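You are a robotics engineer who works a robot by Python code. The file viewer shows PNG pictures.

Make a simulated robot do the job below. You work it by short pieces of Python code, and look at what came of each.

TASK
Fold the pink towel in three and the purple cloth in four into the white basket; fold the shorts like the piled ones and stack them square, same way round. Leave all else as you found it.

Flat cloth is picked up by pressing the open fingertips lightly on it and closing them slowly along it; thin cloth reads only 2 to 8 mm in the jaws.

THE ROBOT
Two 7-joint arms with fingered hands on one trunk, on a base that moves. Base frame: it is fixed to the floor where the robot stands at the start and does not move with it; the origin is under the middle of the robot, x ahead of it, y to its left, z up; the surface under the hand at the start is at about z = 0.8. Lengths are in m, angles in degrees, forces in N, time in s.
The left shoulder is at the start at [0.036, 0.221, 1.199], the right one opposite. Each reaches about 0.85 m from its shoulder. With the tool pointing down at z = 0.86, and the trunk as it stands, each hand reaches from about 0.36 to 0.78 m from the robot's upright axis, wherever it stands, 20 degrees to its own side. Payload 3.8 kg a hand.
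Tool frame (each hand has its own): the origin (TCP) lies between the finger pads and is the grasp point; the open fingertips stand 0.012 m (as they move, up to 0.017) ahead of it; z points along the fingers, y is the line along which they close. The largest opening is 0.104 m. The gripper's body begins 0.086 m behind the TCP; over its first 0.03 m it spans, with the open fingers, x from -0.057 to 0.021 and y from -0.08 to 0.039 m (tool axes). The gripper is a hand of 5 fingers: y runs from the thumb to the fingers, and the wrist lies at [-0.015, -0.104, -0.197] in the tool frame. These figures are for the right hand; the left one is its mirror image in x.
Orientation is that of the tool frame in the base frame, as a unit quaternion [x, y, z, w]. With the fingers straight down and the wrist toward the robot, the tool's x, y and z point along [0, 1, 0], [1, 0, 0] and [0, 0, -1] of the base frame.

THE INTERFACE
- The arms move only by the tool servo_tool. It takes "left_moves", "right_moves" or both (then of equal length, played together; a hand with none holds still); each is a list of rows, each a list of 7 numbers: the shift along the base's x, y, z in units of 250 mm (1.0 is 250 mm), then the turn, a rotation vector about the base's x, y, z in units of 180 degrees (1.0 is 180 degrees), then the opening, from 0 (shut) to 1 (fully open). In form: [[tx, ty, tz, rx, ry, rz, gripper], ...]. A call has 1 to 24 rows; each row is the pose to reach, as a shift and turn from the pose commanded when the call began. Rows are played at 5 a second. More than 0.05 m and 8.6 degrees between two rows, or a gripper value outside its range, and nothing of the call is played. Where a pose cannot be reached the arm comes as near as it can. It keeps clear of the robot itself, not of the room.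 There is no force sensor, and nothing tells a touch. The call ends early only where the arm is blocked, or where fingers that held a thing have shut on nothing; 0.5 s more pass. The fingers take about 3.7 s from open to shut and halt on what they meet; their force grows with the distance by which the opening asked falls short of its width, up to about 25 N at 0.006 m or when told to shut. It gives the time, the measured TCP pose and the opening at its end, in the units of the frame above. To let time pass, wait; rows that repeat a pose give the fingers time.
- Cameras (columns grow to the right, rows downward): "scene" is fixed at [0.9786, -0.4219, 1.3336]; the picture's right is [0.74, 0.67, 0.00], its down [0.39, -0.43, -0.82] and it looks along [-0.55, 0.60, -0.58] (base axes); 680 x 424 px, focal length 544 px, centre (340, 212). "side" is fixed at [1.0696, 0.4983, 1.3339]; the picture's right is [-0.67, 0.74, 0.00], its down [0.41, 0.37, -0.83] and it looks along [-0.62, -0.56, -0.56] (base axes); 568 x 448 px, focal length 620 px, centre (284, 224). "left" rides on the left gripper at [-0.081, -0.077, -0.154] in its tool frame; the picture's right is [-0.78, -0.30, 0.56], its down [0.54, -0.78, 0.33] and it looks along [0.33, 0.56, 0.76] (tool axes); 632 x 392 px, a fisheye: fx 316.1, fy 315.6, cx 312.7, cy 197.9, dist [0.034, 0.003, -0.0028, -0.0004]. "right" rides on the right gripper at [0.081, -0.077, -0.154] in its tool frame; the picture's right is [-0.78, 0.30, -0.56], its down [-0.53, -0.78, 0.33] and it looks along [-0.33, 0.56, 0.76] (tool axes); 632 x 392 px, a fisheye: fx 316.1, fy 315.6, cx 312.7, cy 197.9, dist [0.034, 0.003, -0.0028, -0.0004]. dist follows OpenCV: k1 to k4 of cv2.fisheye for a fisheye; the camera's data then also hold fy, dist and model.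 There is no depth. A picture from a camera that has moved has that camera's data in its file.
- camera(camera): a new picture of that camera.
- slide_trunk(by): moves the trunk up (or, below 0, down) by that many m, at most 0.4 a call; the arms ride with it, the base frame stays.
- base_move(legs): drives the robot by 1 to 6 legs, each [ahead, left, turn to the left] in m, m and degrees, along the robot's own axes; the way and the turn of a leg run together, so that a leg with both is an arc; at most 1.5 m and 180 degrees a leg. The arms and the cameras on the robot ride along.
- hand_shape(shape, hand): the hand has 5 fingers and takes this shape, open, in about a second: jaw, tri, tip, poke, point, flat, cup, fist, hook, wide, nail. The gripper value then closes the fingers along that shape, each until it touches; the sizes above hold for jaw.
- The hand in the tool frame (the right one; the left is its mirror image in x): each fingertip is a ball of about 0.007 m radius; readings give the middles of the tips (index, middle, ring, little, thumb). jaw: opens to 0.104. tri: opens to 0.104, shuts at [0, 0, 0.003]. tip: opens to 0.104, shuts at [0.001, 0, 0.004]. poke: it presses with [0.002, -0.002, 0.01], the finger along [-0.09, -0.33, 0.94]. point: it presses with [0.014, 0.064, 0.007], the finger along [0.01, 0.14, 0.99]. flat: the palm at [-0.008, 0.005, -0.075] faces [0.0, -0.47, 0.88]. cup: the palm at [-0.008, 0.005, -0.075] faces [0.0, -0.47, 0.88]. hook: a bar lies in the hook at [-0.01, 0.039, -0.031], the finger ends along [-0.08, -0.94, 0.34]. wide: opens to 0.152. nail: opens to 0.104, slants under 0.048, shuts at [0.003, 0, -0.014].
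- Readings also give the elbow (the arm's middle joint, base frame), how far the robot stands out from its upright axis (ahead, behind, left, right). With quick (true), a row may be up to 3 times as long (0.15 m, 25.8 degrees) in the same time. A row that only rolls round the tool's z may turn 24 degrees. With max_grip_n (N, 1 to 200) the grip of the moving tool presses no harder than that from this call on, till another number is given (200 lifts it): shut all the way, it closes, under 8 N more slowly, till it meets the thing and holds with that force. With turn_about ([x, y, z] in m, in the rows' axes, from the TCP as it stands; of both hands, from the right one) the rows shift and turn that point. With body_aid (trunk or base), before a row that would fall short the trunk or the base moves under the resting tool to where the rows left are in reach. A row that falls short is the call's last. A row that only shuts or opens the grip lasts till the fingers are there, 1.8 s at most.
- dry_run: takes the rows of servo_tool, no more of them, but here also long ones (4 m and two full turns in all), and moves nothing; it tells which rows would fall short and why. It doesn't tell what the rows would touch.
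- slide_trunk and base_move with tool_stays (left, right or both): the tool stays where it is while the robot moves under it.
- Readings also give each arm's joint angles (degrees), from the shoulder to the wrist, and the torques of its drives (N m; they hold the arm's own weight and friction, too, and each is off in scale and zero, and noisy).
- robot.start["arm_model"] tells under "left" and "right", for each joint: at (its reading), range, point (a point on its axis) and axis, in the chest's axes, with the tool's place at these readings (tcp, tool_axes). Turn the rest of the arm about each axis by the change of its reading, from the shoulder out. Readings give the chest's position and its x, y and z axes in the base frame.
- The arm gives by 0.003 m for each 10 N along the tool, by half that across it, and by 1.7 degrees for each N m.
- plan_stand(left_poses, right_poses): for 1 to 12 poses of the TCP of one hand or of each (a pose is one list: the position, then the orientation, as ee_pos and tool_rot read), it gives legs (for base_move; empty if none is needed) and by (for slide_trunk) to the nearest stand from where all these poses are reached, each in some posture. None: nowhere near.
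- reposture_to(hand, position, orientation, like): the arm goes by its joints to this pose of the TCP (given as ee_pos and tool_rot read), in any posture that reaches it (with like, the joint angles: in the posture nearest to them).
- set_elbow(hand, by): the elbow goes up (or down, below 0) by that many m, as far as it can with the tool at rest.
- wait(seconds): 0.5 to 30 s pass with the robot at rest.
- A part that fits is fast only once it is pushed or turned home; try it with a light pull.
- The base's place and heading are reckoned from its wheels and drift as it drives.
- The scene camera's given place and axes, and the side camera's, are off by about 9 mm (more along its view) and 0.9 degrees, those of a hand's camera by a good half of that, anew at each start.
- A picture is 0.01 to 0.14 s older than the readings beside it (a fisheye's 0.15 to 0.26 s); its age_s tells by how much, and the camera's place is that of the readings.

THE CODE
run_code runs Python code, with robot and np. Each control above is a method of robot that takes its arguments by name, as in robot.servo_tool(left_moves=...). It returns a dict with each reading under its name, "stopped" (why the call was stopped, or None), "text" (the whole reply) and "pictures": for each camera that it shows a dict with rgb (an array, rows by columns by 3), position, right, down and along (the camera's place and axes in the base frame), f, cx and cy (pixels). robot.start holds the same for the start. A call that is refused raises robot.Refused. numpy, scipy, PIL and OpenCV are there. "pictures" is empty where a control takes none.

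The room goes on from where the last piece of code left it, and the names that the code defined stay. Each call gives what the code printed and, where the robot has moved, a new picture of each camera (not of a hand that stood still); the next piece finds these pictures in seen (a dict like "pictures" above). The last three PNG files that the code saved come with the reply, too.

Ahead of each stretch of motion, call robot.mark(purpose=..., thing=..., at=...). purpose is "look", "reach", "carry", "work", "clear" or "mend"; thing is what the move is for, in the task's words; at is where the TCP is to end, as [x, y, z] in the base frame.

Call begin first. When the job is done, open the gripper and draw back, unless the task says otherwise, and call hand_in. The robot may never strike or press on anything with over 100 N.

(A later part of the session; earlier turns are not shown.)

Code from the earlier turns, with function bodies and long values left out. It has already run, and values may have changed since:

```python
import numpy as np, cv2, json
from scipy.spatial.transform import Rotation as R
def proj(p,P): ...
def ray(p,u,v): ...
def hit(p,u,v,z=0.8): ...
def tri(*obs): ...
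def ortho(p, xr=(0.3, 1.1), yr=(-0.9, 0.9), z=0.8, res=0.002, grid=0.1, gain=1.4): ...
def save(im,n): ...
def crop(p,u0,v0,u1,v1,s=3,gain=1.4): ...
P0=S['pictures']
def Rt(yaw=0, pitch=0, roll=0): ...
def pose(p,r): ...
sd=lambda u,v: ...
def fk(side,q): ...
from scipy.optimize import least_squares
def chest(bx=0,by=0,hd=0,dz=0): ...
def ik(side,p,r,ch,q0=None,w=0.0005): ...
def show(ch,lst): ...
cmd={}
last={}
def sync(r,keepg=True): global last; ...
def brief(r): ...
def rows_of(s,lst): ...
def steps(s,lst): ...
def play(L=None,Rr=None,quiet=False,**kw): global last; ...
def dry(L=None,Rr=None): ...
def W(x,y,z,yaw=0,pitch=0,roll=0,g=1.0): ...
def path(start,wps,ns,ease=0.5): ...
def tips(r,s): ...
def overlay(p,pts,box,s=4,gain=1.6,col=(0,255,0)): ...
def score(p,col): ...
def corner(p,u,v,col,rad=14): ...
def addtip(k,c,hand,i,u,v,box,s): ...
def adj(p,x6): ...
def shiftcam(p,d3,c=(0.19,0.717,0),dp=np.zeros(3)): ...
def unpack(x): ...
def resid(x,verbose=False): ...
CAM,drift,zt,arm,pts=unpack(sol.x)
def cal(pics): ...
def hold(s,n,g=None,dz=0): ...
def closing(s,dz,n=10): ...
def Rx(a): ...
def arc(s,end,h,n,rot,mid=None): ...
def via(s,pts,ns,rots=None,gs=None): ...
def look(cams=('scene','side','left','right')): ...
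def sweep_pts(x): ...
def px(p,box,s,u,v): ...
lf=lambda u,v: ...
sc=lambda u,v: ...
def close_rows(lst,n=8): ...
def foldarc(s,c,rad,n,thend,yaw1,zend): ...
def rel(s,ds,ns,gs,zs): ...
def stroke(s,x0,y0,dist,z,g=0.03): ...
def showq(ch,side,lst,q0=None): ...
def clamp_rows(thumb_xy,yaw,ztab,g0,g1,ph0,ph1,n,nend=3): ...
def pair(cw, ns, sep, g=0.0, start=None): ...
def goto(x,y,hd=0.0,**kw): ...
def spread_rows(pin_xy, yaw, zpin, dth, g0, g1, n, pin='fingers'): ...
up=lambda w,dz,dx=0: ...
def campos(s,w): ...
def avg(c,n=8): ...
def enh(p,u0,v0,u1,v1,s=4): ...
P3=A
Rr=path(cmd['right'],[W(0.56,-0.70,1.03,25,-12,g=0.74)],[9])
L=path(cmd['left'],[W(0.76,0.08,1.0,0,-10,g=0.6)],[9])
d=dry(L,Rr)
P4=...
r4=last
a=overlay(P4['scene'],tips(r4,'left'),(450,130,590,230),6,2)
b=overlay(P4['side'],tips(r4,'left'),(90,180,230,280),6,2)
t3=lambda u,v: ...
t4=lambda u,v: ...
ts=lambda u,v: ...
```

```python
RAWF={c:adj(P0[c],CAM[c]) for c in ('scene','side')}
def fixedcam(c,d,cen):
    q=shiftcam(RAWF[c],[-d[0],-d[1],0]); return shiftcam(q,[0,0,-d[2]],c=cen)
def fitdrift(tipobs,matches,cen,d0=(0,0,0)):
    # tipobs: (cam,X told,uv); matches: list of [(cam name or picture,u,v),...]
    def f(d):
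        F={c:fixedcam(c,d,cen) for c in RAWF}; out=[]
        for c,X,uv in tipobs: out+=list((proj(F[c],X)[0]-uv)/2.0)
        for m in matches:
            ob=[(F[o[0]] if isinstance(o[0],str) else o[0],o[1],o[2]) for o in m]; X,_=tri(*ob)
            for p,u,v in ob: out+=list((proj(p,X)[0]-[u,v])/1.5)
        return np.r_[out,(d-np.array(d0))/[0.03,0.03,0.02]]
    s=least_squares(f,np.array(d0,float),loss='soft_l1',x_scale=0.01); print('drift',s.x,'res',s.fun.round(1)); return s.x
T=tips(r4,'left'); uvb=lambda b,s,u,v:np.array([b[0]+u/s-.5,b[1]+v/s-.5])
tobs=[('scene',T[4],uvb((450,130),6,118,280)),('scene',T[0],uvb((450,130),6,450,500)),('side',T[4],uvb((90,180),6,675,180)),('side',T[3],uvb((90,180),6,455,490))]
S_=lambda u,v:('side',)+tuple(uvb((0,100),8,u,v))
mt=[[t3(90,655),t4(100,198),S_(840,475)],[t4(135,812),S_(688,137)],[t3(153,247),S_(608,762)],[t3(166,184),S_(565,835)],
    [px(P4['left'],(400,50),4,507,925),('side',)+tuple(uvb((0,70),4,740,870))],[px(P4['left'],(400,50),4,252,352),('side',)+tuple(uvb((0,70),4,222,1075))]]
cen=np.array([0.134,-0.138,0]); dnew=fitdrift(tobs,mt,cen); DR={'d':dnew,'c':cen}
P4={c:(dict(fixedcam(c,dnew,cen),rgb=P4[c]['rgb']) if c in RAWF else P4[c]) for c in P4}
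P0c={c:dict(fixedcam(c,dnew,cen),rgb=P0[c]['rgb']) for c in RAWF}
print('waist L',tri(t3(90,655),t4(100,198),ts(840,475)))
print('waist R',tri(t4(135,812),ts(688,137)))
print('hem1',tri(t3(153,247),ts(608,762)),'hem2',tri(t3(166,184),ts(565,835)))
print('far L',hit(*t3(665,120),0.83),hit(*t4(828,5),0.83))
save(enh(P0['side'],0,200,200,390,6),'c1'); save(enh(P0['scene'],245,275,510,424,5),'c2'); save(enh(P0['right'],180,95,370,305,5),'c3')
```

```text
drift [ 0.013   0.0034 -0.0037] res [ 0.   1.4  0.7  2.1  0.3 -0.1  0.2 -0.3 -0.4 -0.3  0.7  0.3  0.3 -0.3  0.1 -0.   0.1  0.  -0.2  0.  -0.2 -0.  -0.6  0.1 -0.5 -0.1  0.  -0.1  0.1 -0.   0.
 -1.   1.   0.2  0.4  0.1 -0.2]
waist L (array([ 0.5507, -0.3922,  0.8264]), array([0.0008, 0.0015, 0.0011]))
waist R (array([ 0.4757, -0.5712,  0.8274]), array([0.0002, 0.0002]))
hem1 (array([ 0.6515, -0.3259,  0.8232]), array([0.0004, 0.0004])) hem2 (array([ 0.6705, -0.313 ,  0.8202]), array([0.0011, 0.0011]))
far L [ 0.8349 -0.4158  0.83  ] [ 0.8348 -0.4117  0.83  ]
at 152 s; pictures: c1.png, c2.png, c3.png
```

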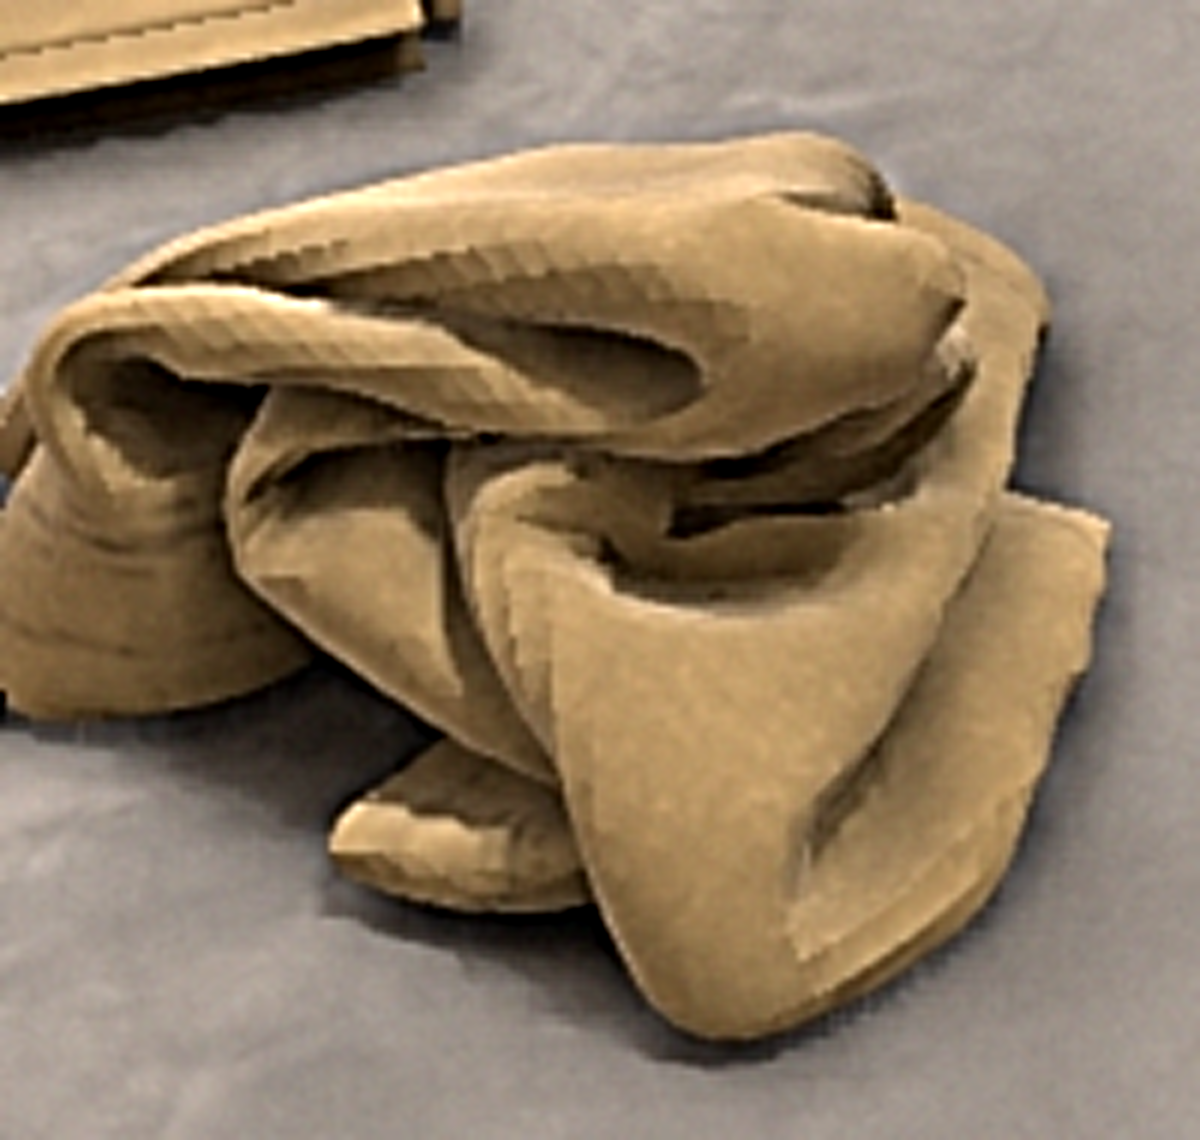

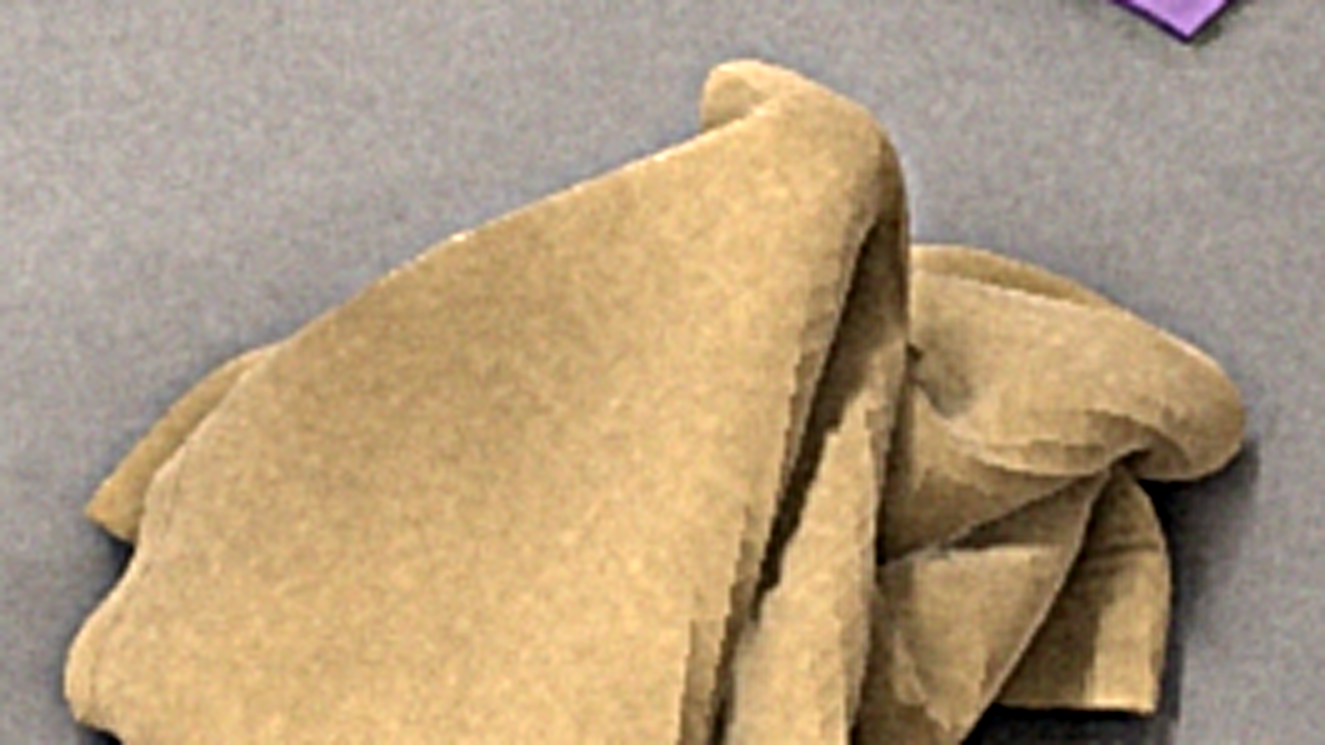

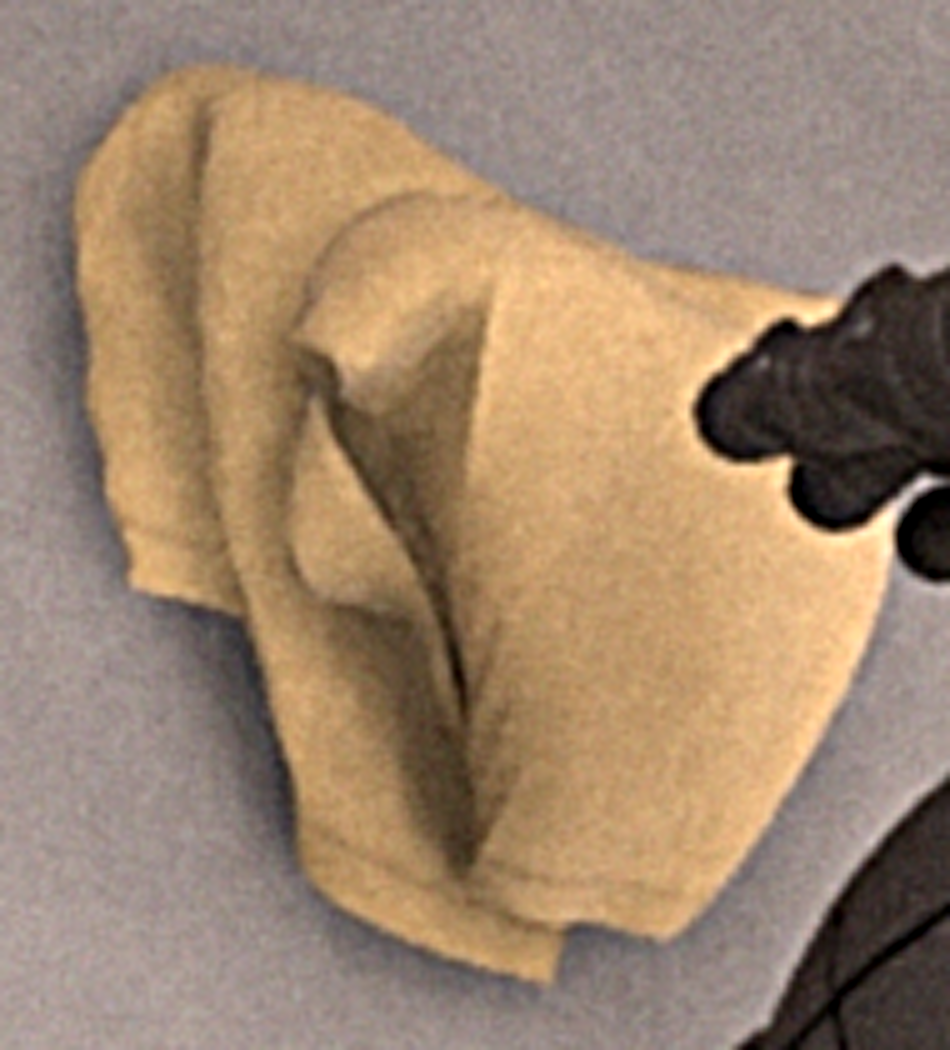

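```python
s5=lambda u,v:px(P0c['scene'],(245,275),5,u,v); d6=lambda u,v:px(P0c['side'],(0,200),6,u,v); l4=lambda u,v:px(P4['left'],(400,50),4,u,v)
print('corner',tri(s5(1158,710),d6(330,848),l4(255,352)))
print('edge a',hit(*s5(1000,705),0.812),'edge b',hit(*s5(1165,560),0.812),hit(*s5(1125,478),0.812), hit(*l4(195,465),0.812),hit(*l4(305,368),0.812))
print('apex',tri(s5(745,75),l4(500,790)))
print('left lobe',tri(s5(1243,415),l4(55,600)))
print('band',hit(*d6(5,715),0.803),hit(*d6(160,715),0.803),hit(*d6(310,665),0.803))
print(robot.plan_stand(left_poses=[pose([0.825,-0.055,0.815],Rt(0,-20))])['text'])
for bx,dz in ((0.2,-0.04),(0.23,-0.04),(0.2,-0.09)):
    c=np.array([bx-0.006-dz/3,-0.2,1.2025+dz]); Cm=R.from_euler('y',5.1-dz*65,degrees=True).as_matrix()
    showq((c,Cm),'left',[([0.825,-0.055,0.815],(0,-20)),([0.825,-0.055,0.815],(0,-10))])
```

```text
corner (array([ 0.8428, -0.0596,  0.8159]), array([0.001 , 0.0019, 0.0019]))
edge a [ 0.8155 -0.0777  0.812 ] edge b [ 0.8225 -0.0204  0.812 ] [ 0.8035 -0.0064  0.812 ] [ 0.8238 -0.0264  0.812 ] [ 0.8296 -0.0695  0.812 ]
apex (array([ 0.7052, -0.0364,  0.9009]), array([0.0017, 0.0017]))
left lobe (array([0.8137, 0.0297, 0.8105]), array([0.0008, 0.0008]))
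band [ 0.8651 -0.1595  0.803 ] [ 0.843  -0.1358  0.803 ] [ 0.8133 -0.127   0.803 ]
legs: [[0.075, -0.075, 0.0]]
by: -0.2
left [0.825, -0.055, 0.815] (0, -20) [ 55.   7. -23.  61.  17. -88.  17.] 0.0 0.0 elb [0.48 0.04 0.98] wr [ 0.79 -0.04  1.04]
left [0.825, -0.055, 0.815] (0, -10) [ 47.  10. -23.  75.  14. -83.  19.] 0.0 0.0 elb [0.45 0.06 0.95] wr [ 0.76 -0.04  1.03]
left [0.825, -0.055, 0.815] (0, -20) [ 49.   9. -23.  73.  17. -92.  19.] 0.0 0.0 elb [0.49 0.06 0.96] wr [ 0.79 -0.04  1.04]
left [0.825, -0.055, 0.815] (0, -10) [ 42.  12. -23.  84.  14. -86.  21.] 0.0 0.0 elb [0.46 0.07 0.93] wr [ 0.76 -0.04  1.03]
left [0.825, -0.055, 0.815] (0, -20) [ 59.   8. -22.  71.  18. -97.  18.] 0.0 0.0 elb [0.5  0.05 0.93] wr [ 0.79 -0.04  1.04]
left [0.825, -0.055, 0.815] (0, -10) [ 51.  11. -22.  83.  15. -92.  20.] 0.0 0.0 elb [0.47 0.07 0.9 ] wr [ 0.76 -0.04  1.03]
at 152 s; pictures: scene, side
```

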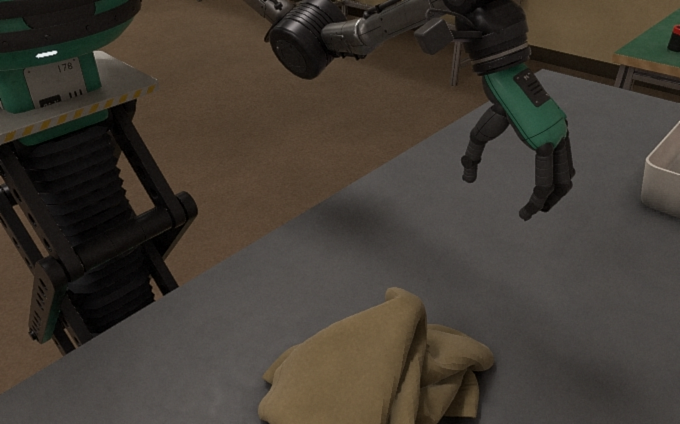

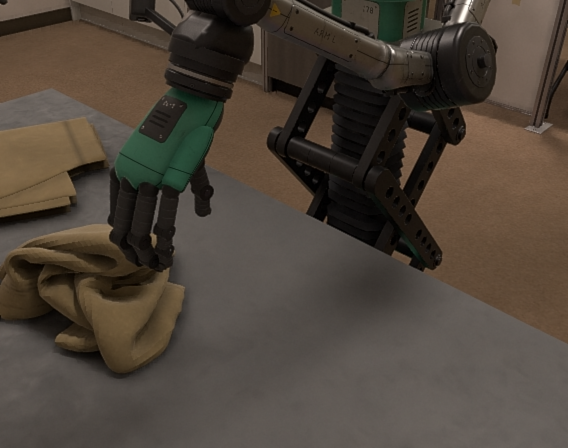

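```python
robot.mark(purpose='reach',thing='shorts',at=[0.835,-0.055,0.815])
r=goto(0.215,-0.16,0)
r=robot.slide_trunk(by=-0.07); sync(r); brief(r)
L=path(cmd['left'],[W(0.85,0.0,0.93,-8,-20,g=0.5),W(0.852,-0.058,0.885,-14,-28,g=0.45)],[5,5])
Rr=path(cmd['right'],[W(0.62,-0.42,0.98,15,-5,g=0.5)],[10])
d=dry(L,Rr)
if 'every row' in d['text']:
    r=play(L,Rr)
    A={c:avg(c) for c in ('right','left','scene','side')}
    save(enh(A['left'],250,150,520,392,4),'c1'); save(np.hstack([enh(A['scene'],380,260,560,424,4),enh(A['side'],0,236,180,400,4)]),'c2'); print(tips(r,'left'))
```

```text
t 153.8 stopped None base [0.2224, -0.1581, 0.1] chest [0.2047, -0.1593, 1.2459]
  left [0.8437, 0.0594, 0.999] err mm [0. 0. 0.] rot err 0.0 w 0.0619 q [52.7, 15.7, -18.1, 73.6, 20.9, -91.6, 12.2] tq [16.62, 1.21, 3.15, 6.21, -0.14, 0.5, -0.01]
  right [0.6443, -0.7207, 1.0289] err mm [0. 0. 0.] rot err 0.0 w 0.0783 q [30.0, 88.4, -25.3, 78.9, 103.1, -71.3, -37.7] tq [9.36, 11.68, 9.35, -0.49, 0.36, 0.48, 0.06]
t 155.3 stopped None base [0.2221, -0.158, 0.1] chest [0.2203, -0.1585, 1.176]
  left [0.8415, 0.0595, 0.9317] err mm [0. 0. 0.] rot err 0.0 w 0.0619 q [52.7, 14.3, -14.2, 79.7, 17.9, -95.4, 11.2] tq [15.29, 0.58, 2.39, 6.12, -0.17, 0.7, 0.07]
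  right [0.6423, -0.7199, 0.9605] err mm [0. 0. 0.] rot err 0.0 w 0.0783 q [29.6, 96.4, -28.7, 82.5, 112.3, -65.6, -39.6] tq [7.77, 12.35, 9.5, -1.36, 0.37, 0.51, 0.15]
every row is in reach
left fingertips at the last pose, as now bent (base frame): [[0.882, -0.071, 0.862], [0.886, -0.055, 0.862], [0.893, -0.039, 0.865], [0.904, -0.026, 0.876], [0.818, -0.049, 0.899]]
right fingertips at the last pose, as now bent (base frame): [[0.662, -0.403, 0.972], [0.667, -0.42, 0.972], [0.672, -0.435, 0.976], [0.675, -0.449, 0.989], [0.575, -0.433, 0.981]]
t 157.8 stopped None base [0.2221, -0.1581, 0.1] chest [0.2213, -0.1588, 1.1756]
  left [0.8533, -0.0577, 0.8841] err mm [ 1.3  0.3 -0.9] rot err 0.2 w 0.0467 q [74.3, -0.4, -31.3, 35.5, 28.5, -89.5, 3.9] tq [16.93, -1.27, 1.92, 6.0, -0.07, 0.26, -0.06]
  right [0.6208, -0.4207, 0.9796] err mm [ 0.8 -0.7 -0.4] rot err 0.4 w 0.0521 q [7.5, 100.5, -0.8, 135.9, 78.2, -56.0, 37.4] tq [6.9, 7.63, 7.37, -1.54, -0.37, 0.76, 0.07]
[[ 0.8757 -0.0696  0.8664]
 [ 0.8807 -0.0533  0.8667]
 [ 0.8865 -0.0377  0.8695]
 [ 0.8986 -0.0245  0.88  ]
 [ 0.8254 -0.0503  0.8954]]
at 158 s; pictures: scene, right, left, side, c1.png, c2.png
```

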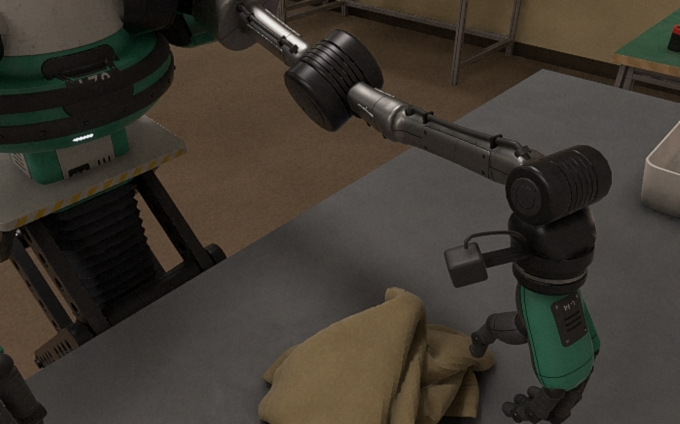

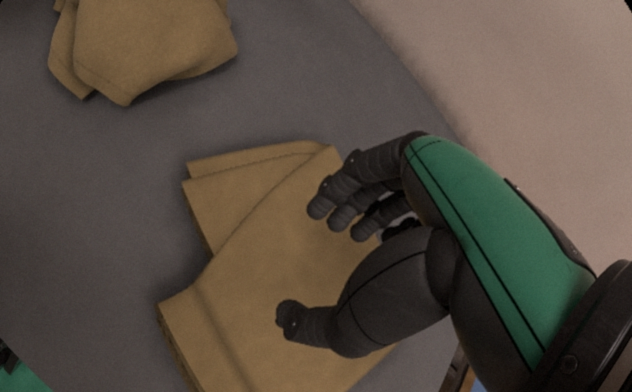

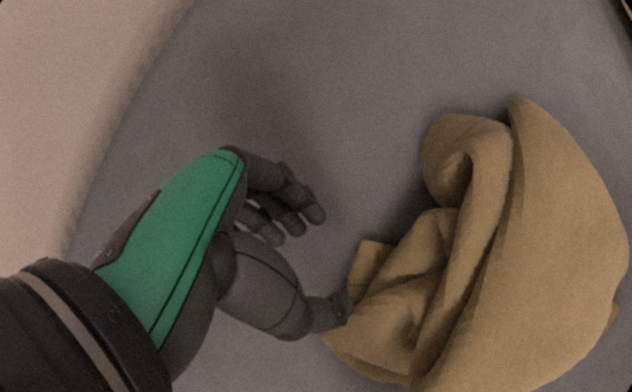

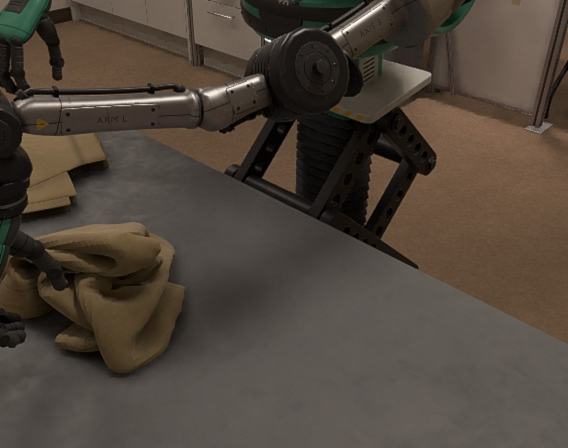

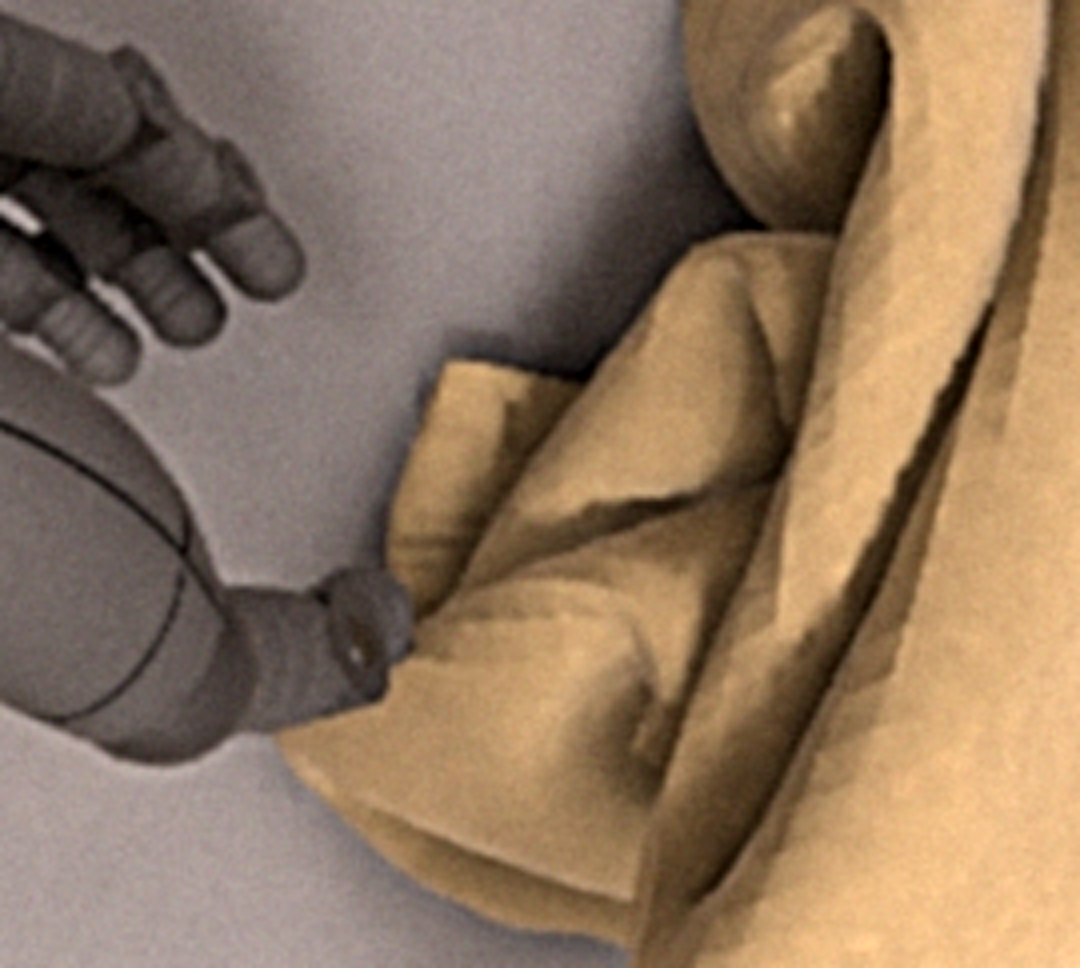

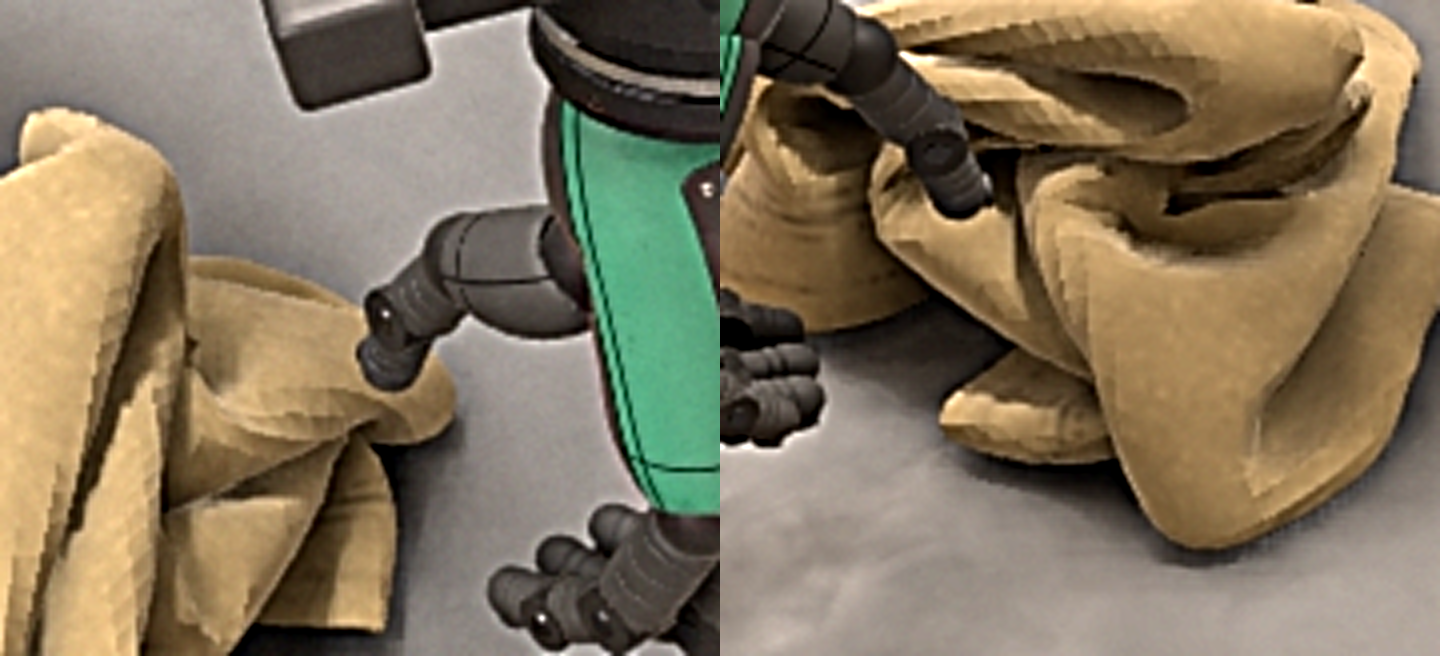

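```python
T=tips(last,'left')
la=lambda u,v:px(A['left'],(250,150),4,u,v); Sc=lambda u,v:('scene',)+tuple(uvb((380,260),4,u,v)); Sd=lambda u,v:('side',)+tuple(uvb((0,236),4,u-720,v))
tobs=[('scene',T[4],uvb((380,260),4,390,360)),('scene',T[0],uvb((380,260),4,515,592)),('side',T[4],uvb((0,236),4,240,190))]
mt=[[la(445,360),Sc(386,632),Sd(940,420)]]
cen=np.array([0.222,-0.158,0]); dnew=fitdrift(tobs,mt,cen,DR['d']); DR={'d':dnew,'c':cen}
A={c:(dict(fixedcam(c,dnew,cen),rgb=A[c]['rgb']) if c in RAWF else A[c]) for c in A}
sc=lambda u,v:px(A['scene'],(380,260),4,u,v); sd=lambda u,v:px(A['side'],(0,236),4,u-720,v)
print('corner',tri(la(445,360),sc(386,632),sd(940,420)))
print('seam',tri(la(390,545),sc(388,500)))
print('overhang',tri(la(700,245),sd(875,215)), tri(la(450,600),sc(358,428)))
for z in (0.825,0.835,0.845): print(z,hit(*la(585,382),z),hit(*la(520,470),z),hit(*sc(262,622),z),hit(*sc(310,530),z))
print('edge a',hit(*la(585,382),0.812),hit(*sc(262,625),0.812))
```

```text
drift [0.0127 0.0038 0.0018] res [ 0.4  1.3  0.   1.2  1.9  1.4 -0.5 -0.5 -0.   0.2  0.5 -0.3 -0.   0.   0.3]
corner (array([ 0.8443, -0.0643,  0.8165]), array([0.0008, 0.0003, 0.001 ]))
seam (array([ 0.8243, -0.0296,  0.8214]), array([0.0004, 0.0004]))
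overhang (array([ 0.8262, -0.1191,  0.8525]), array([0.0006, 0.0006])) (array([ 0.815 , -0.046 ,  0.8605]), array([0.0024, 0.0024]))
0.825 [ 0.8212 -0.083   0.825 ] [ 0.8178 -0.0615  0.825 ] [ 0.8201 -0.0892  0.825 ] [ 0.814  -0.0558  0.825 ]
0.835 [ 0.822  -0.0852  0.835 ] [ 0.8187 -0.0646  0.835 ] [ 0.8231 -0.0958  0.835 ] [ 0.8171 -0.063   0.835 ]
0.845 [ 0.8228 -0.0874  0.845 ] [ 0.8197 -0.0678  0.845 ] [ 0.826  -0.1023  0.845 ] [ 0.8202 -0.0702  0.845 ]
edge a [ 0.8202 -0.0801  0.812 ] [ 0.8168 -0.0815  0.812 ]
at 158 s; pictures: none, as the robot has not moved
```

```python
Lc=clamp_rows((0.817,-0.058),5,0.8003,0.32,0.1,28,30,6)
L=path(cmd['left'],[up(Lc[0],0.025,0.016),up(Lc[0],0.001,0.013),Lc[0]],[3,3,2])+Lc[1:]
d=dry(L,None)
if 'every row' in d['text']:
    robot.mark(purpose='reach',thing='shorts',at=L[-1][0].round(3).tolist()); r=play(L,None,max_grip_n=16); print(r['left_fingertips'])
    A=look()
    save(enh(A['left'],230,150,500,392,4),'c1'); save(np.hstack([enh(A['scene'],380,260,560,424,4),enh(A['side'],0,236,180,400,4)]),'c2')
```

```text
every row is in reach
left fingertips at the last pose, as now bent (base frame): [[0.854, -0.061, 0.797], [0.854, -0.043, 0.796], [0.854, -0.026, 0.8], [0.862, -0.011, 0.809], [0.801, -0.059, 0.828]]
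t 162.0 stopped None base [0.2221, -0.158, 0.1] chest [0.221, -0.1586, 1.1754]
  left [0.8294, -0.0563, 0.8153] err mm [ 0.6  0.7 -1.6] rot err 0.1 w 0.0065 q [64.2, 1.4, -30.8, 42.5, 23.5, -88.7, 24.1] tq [16.73, -1.58, 2.11, 6.05, -0.04, 0.09, 0.03]
  right [0.6208, -0.4207, 0.9791] err mm [ 0.8 -0.7 -0.9] rot err 0.2 w 0.0521 q [7.8, 100.5, -1.2, 135.8, 78.2, -55.8, 37.2] tq [7.41, 7.93, 8.11, -1.26, -0.29, 0.68, 0.09]
[[-0.0053, 0.0093, 0.0037], [0.0109, 0.0066, 0.0014], [0.0281, 0.0073, 0.0012], [0.0434, 0.008, -0.0128], [-0.0002, 0.0023, -0.0025]]
at 162 s; pictures: scene, left, side, c1.png, c2.png
```

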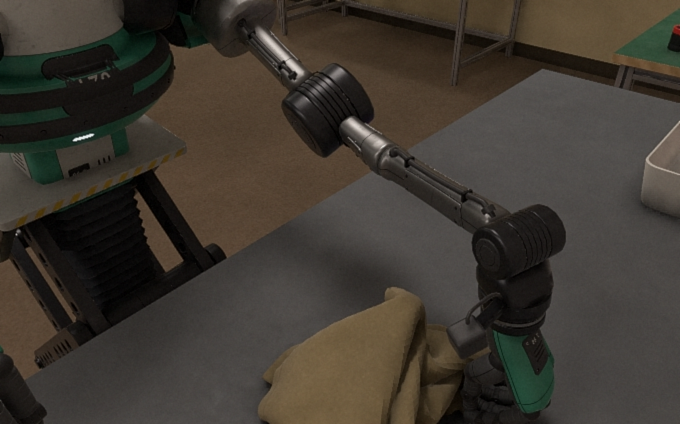

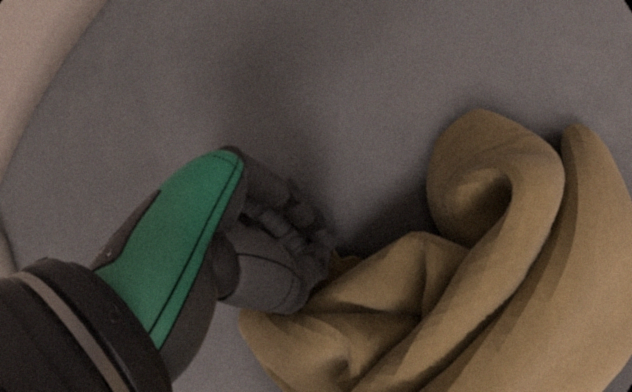

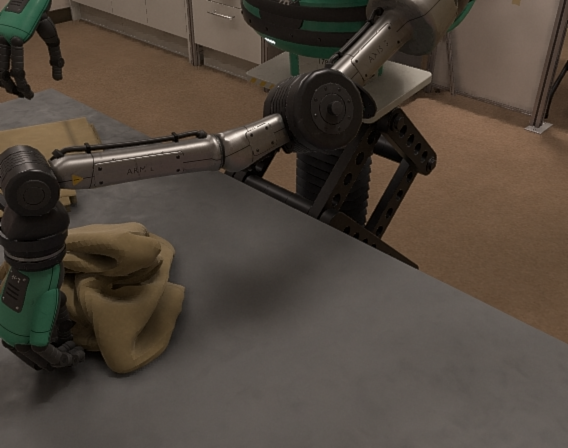

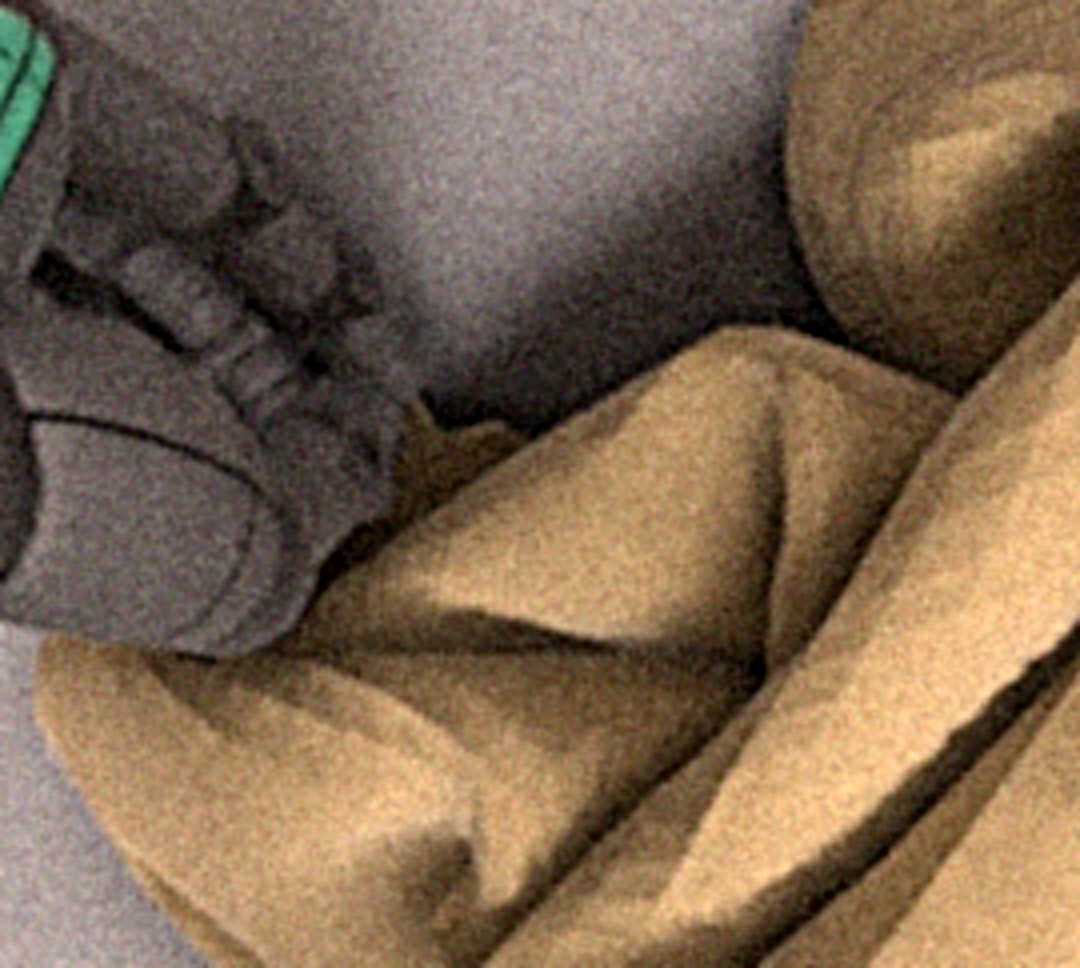

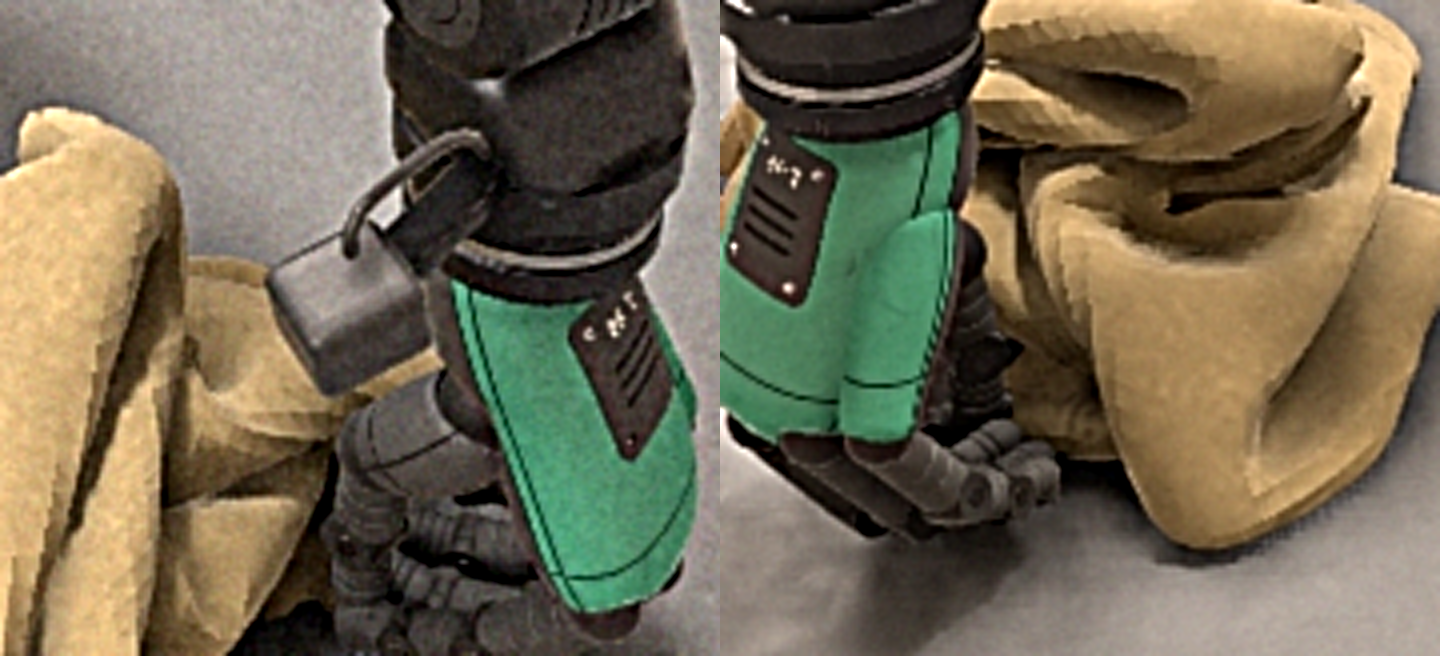

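```python
L=path(cmd['left'],[W(0.865,-0.05,0.845,5,-22,g=0)],[5])
robot.mark(purpose='work',thing='shorts',at=[0.865,-0.05,0.845])
try: r=play(L,None)
except RuntimeError: pass
print(last['left_fingertips'])
A=look()
save(enh(A['left'],230,150,500,392,4),'c1'); save(np.hstack([enh(A['scene'],380,260,560,424,4),enh(A['side'],0,236,180,400,4)]),'c2')
```

```text
!! t: 163.4
left_ee_pos: [0.8658, -0.0494, 0.8433]
left_tool_rot: [0.664, 0.723, -0.141, -0.128]
left_width: 0.0
left_shape: jaw
left_fingertips: [[-0.0062, 0.0063, 0.0035], [0.0111, 0.0048, 0.0037], [0.0275, 0.0024, 0.0009], [0.0433, 0.0044, -0.0132], [0.0006, -0.0025, 0.0016]]
left_joint angles: [66.7, 2.0, -30.9, 42.9, 21.6, -84.0, 23.9]
left_joint torques: [17.7, -1.65, 2.39, 6.16, -0.18, 0.3, 0.04]
left_elbow: [0.5258, 0.0581, 1.0471]
right_ee_pos: [0.6208, -0.4207, 0.9791]
right_tool_rot: [0.608, 0.793, -0.036, -0.025]
right_width: 0.0521
right_shape: jaw
right_fingertips: [[0.0061, 0.0336, 0.0042], [-0.0113, 0.0336, 0.0043], [-0.0264, 0.0334, -0.0001], [-0.0422, 0.0359, -0.0113], [0.0, -0.034, 0.002]]
right_joint angles: [7.8, 100.5, -1.2, 135.8, 78.2, -55.8, 37.2]
right_joint torques: [7.59, 7.93, 8.1, -1.09, -0.33, 0.67, 0.11]
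right_elbow: [0.2898, -0.6671, 1.224]
left joints allow a turn about the tool's z of: [40.0, -30.0]
trunk travel left (down, up): [-0.247, 0.209]
robot x, y, heading: [0.2221, -0.1581, 0.1]
stands out: [0.72, 0.37, 0.33, 0.58]
chest position: [0.221, -0.1586, 1.1754]
chest axes: [[0.9933, 0.0016, -0.1157], [-0.0017, 1.0, 0.0], [0.1157, 0.0002, 0.9933]]
stopped in row 5 (left hand): the held thing left the tool; the commanded pose is now the measured one
t 163.4 stopped stopped in row 5 (left hand): the held thing left the tool; the commanded pose is now the measured one base [0.2221, -0.1581, 0.1] chest [0.221, -0.1586, 1.1754]
  left [0.8658, -0.0494, 0.8433] err mm [ 0.8  0.6 -1.7] rot err 0.2 w 0.0 q [66.7, 2.0, -30.9, 42.9, 21.6, -84.0, 23.9] tq [17.7, -1.65, 2.39, 6.16, -0.18, 0.3, 0.04]
  right [0.6208, -0.4207, 0.9791] err mm [ 0.8 -0.7 -0.9] rot err 0.2 w 0.0521 q [7.8, 100.5, -1.2, 135.8, 78.2, -55.8, 37.2] tq [7.59, 7.93, 8.1, -1.09, -0.33, 0.67, 0.11]
[[-0.0062, 0.0063, 0.0035], [0.0111, 0.0048, 0.0037], [0.0275, 0.0024, 0.0009], [0.0433, 0.0044, -0.0132], [0.0006, -0.0025, 0.0016]]
at 163 s; pictures: scene, left, side, c1.png, c2.png
```

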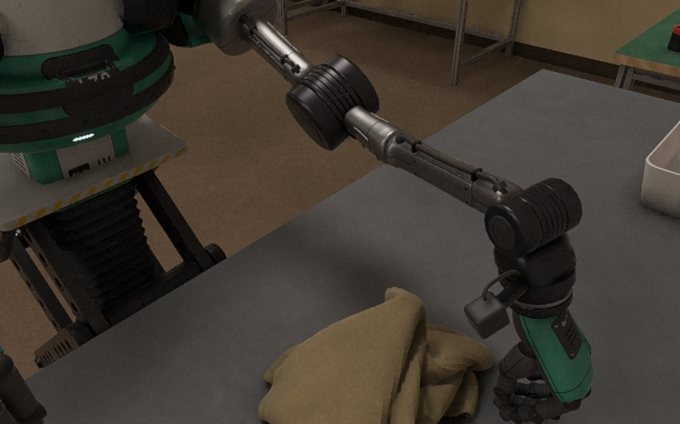

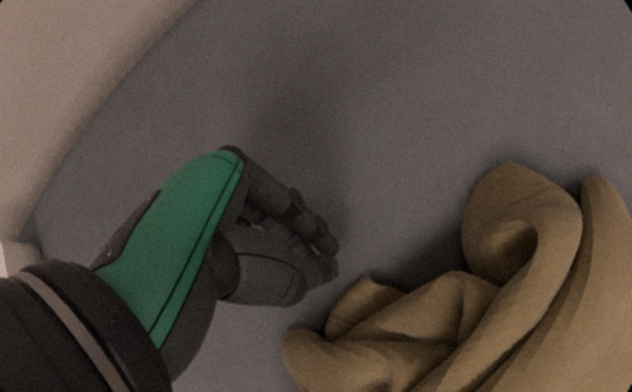

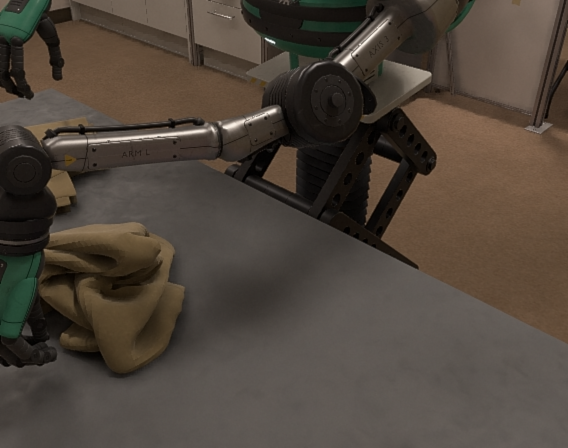

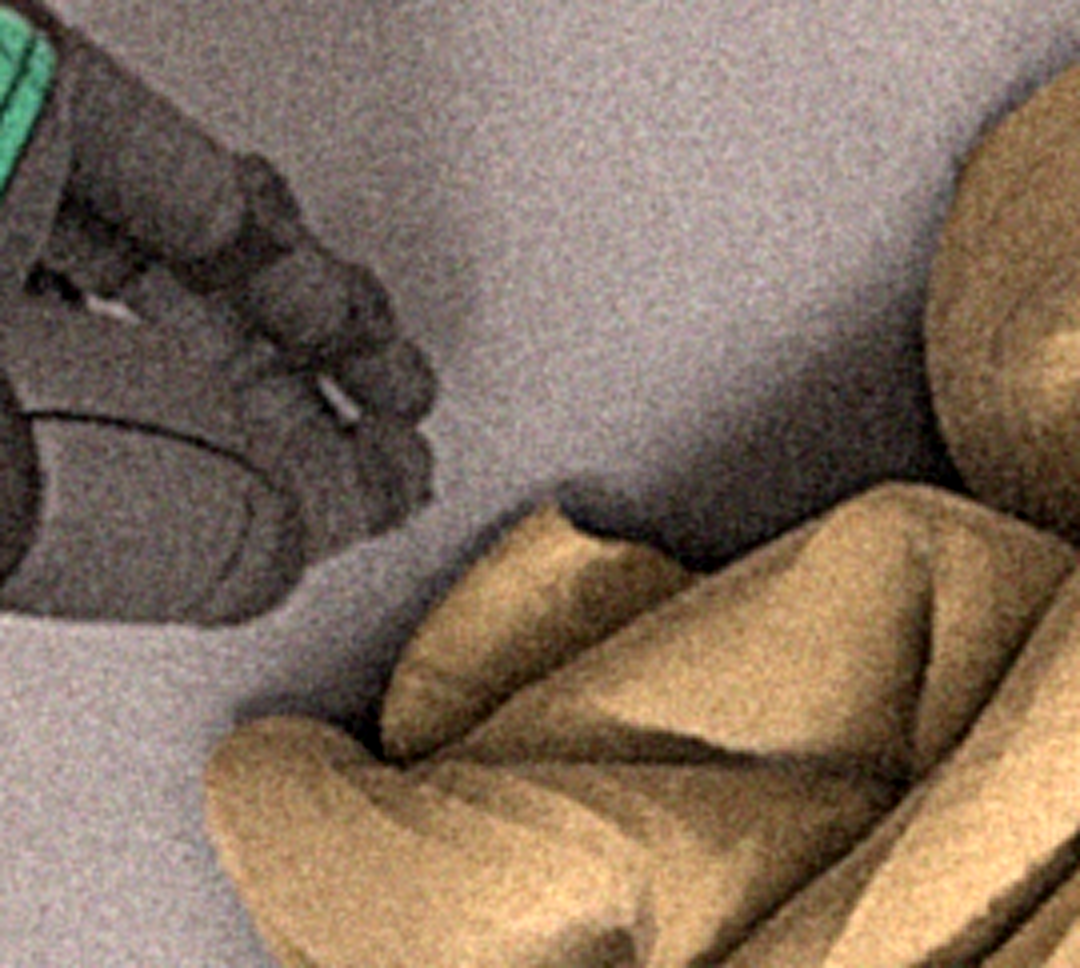

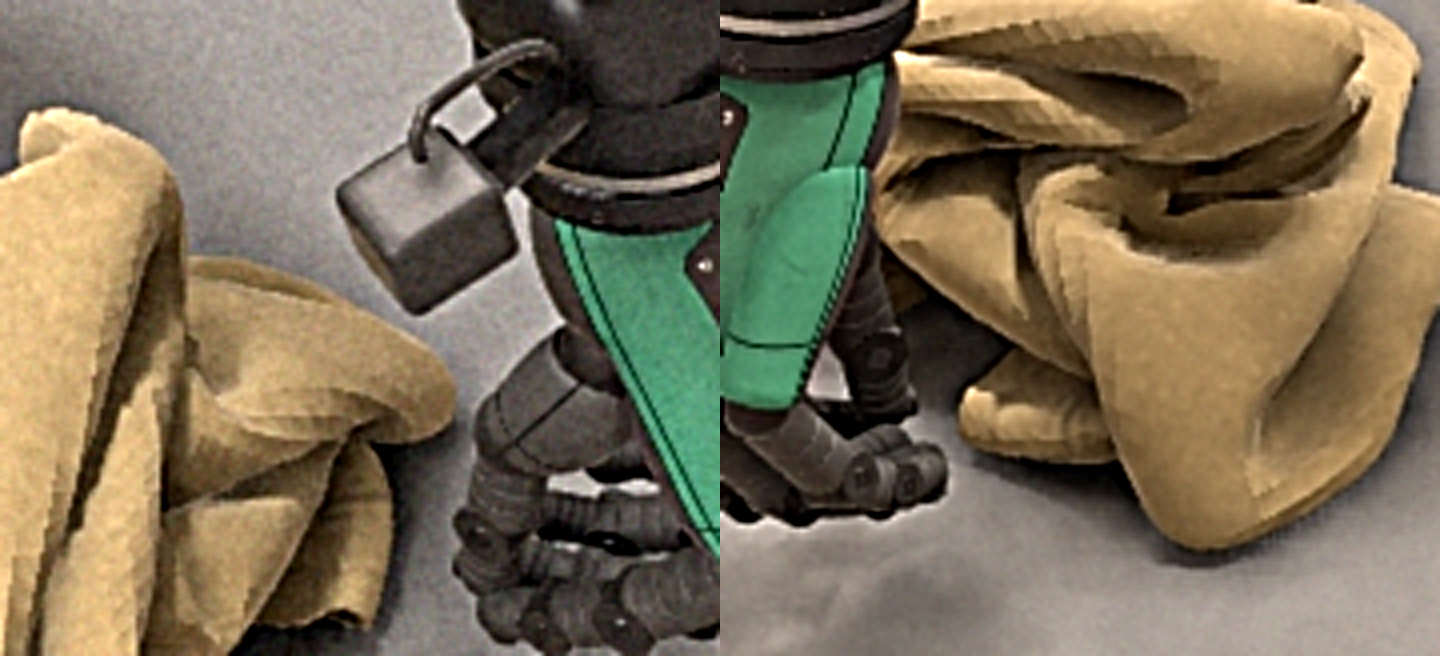

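```python
def thumbpose(t,yaw,ph,g):
    r_=Rt(yaw,ph); return (np.array(t,float)-r_.apply([0,-0.052*g-0.007,0.0025]),r_,g)
Lc=clamp_rows((0.805,-0.058),20,0.8008,0.42,0.1,5,12,7)
L=path(cmd['left'],[thumbpose((0.838,-0.05,0.848),18,-18,0.3),thumbpose((0.829,-0.05,0.8305),20,-16,0.42),thumbpose((0.808,-0.057,0.829),20,-15,0.42),Lc[0]],[5,3,3,2])+Lc[1:]
print(np.array([np.r_[a[0]+a[1].apply([0,-0.052*a[2]-0.007,0.0025]),a[0]+a[1].apply([0,0.052*a[2]+0.007,0.004])] for a in L]).round(3))
d=dry(L,None)
if 'every row' in d['text']:
    robot.mark(purpose='mend',thing='shorts',at=L[-1][0].round(3).tolist()); r=play(L,None,max_grip_n=16); print(r['left_fingertips'])
    A=look()
    save(enh(A['left'],230,150,500,392,4),'c1'); save(np.hstack([enh(A['scene'],380,260,560,424,4),enh(A['side'],0,236,180,400,4)]),'c2')
```

```text
[[ 0.854 -0.049  0.845  0.872 -0.047  0.836]
 [ 0.85  -0.049  0.846  0.874 -0.045  0.835]
 [ 0.846 -0.049  0.847  0.875 -0.042  0.834]
 [ 0.842 -0.049  0.847  0.877 -0.04   0.833]
 [ 0.838 -0.05   0.848  0.878 -0.037  0.833]
 [ 0.835 -0.05   0.844  0.879 -0.035  0.828]
 [ 0.832 -0.05   0.835  0.88  -0.033  0.819]
 [ 0.829 -0.05   0.83   0.881 -0.031  0.813]
 [ 0.823 -0.052  0.83   0.875 -0.033  0.813]
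 [ 0.814 -0.055  0.83   0.866 -0.036  0.813]
 [ 0.808 -0.057  0.829  0.86  -0.038  0.813]
 [ 0.806 -0.058  0.823  0.859 -0.038  0.812]
 [ 0.805 -0.058  0.814  0.859 -0.038  0.808]
 [ 0.805 -0.058  0.815  0.854 -0.04   0.808]
 [ 0.805 -0.058  0.815  0.85  -0.042  0.808]
 [ 0.805 -0.058  0.815  0.845 -0.043  0.808]
 [ 0.805 -0.058  0.815  0.841 -0.045  0.808]
 [ 0.805 -0.058  0.815  0.836 -0.047  0.808]
 [ 0.805 -0.058  0.815  0.832 -0.048  0.808]
 [ 0.805 -0.058  0.814  0.827 -0.05   0.808]
 [ 0.807 -0.057  0.814  0.826 -0.051  0.808]
 [ 0.808 -0.057  0.814  0.824 -0.051  0.809]
 [ 0.81  -0.056  0.813  0.822 -0.052  0.809]]
every row is in reach
left fingertips at the last pose, as now bent (base frame): [[0.823, -0.058, 0.809], [0.816, -0.042, 0.811], [0.81, -0.027, 0.813], [0.809, -0.011, 0.826], [0.814, -0.054, 0.813]]
t 168.8 stopped None base [0.2221, -0.1581, 0.1] chest [0.221, -0.1586, 1.1754]
  left [0.8168, -0.0538, 0.814] err mm [ 0.1 -0.1 -0.2] rot err 0.2 w 0.0072 q [49.1, 11.2, -37.7, 75.0, 13.1, -88.6, 50.9] tq [14.74, -1.25, 3.61, 6.28, -0.3, 0.2, 0.01]
  right [0.6208, -0.4207, 0.9791] err mm [0. 0. 0.] rot err 0.0 w 0.0521 q [7.8, 100.5, -1.2, 135.8, 78.2, -55.8, 37.2] tq [7.57, 7.77, 8.02, -1.17, -0.33, 0.66, 0.07]
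[[-0.0061, 0.0112, 0.0033], [0.0109, 0.0096, 0.0034], [0.0285, 0.0078, 0.001], [0.042, 0.01, -0.0116], [-0.0007, -0.005, 0.0002]]
at 169 s; pictures: scene, left, side, c1.png, c2.png
```

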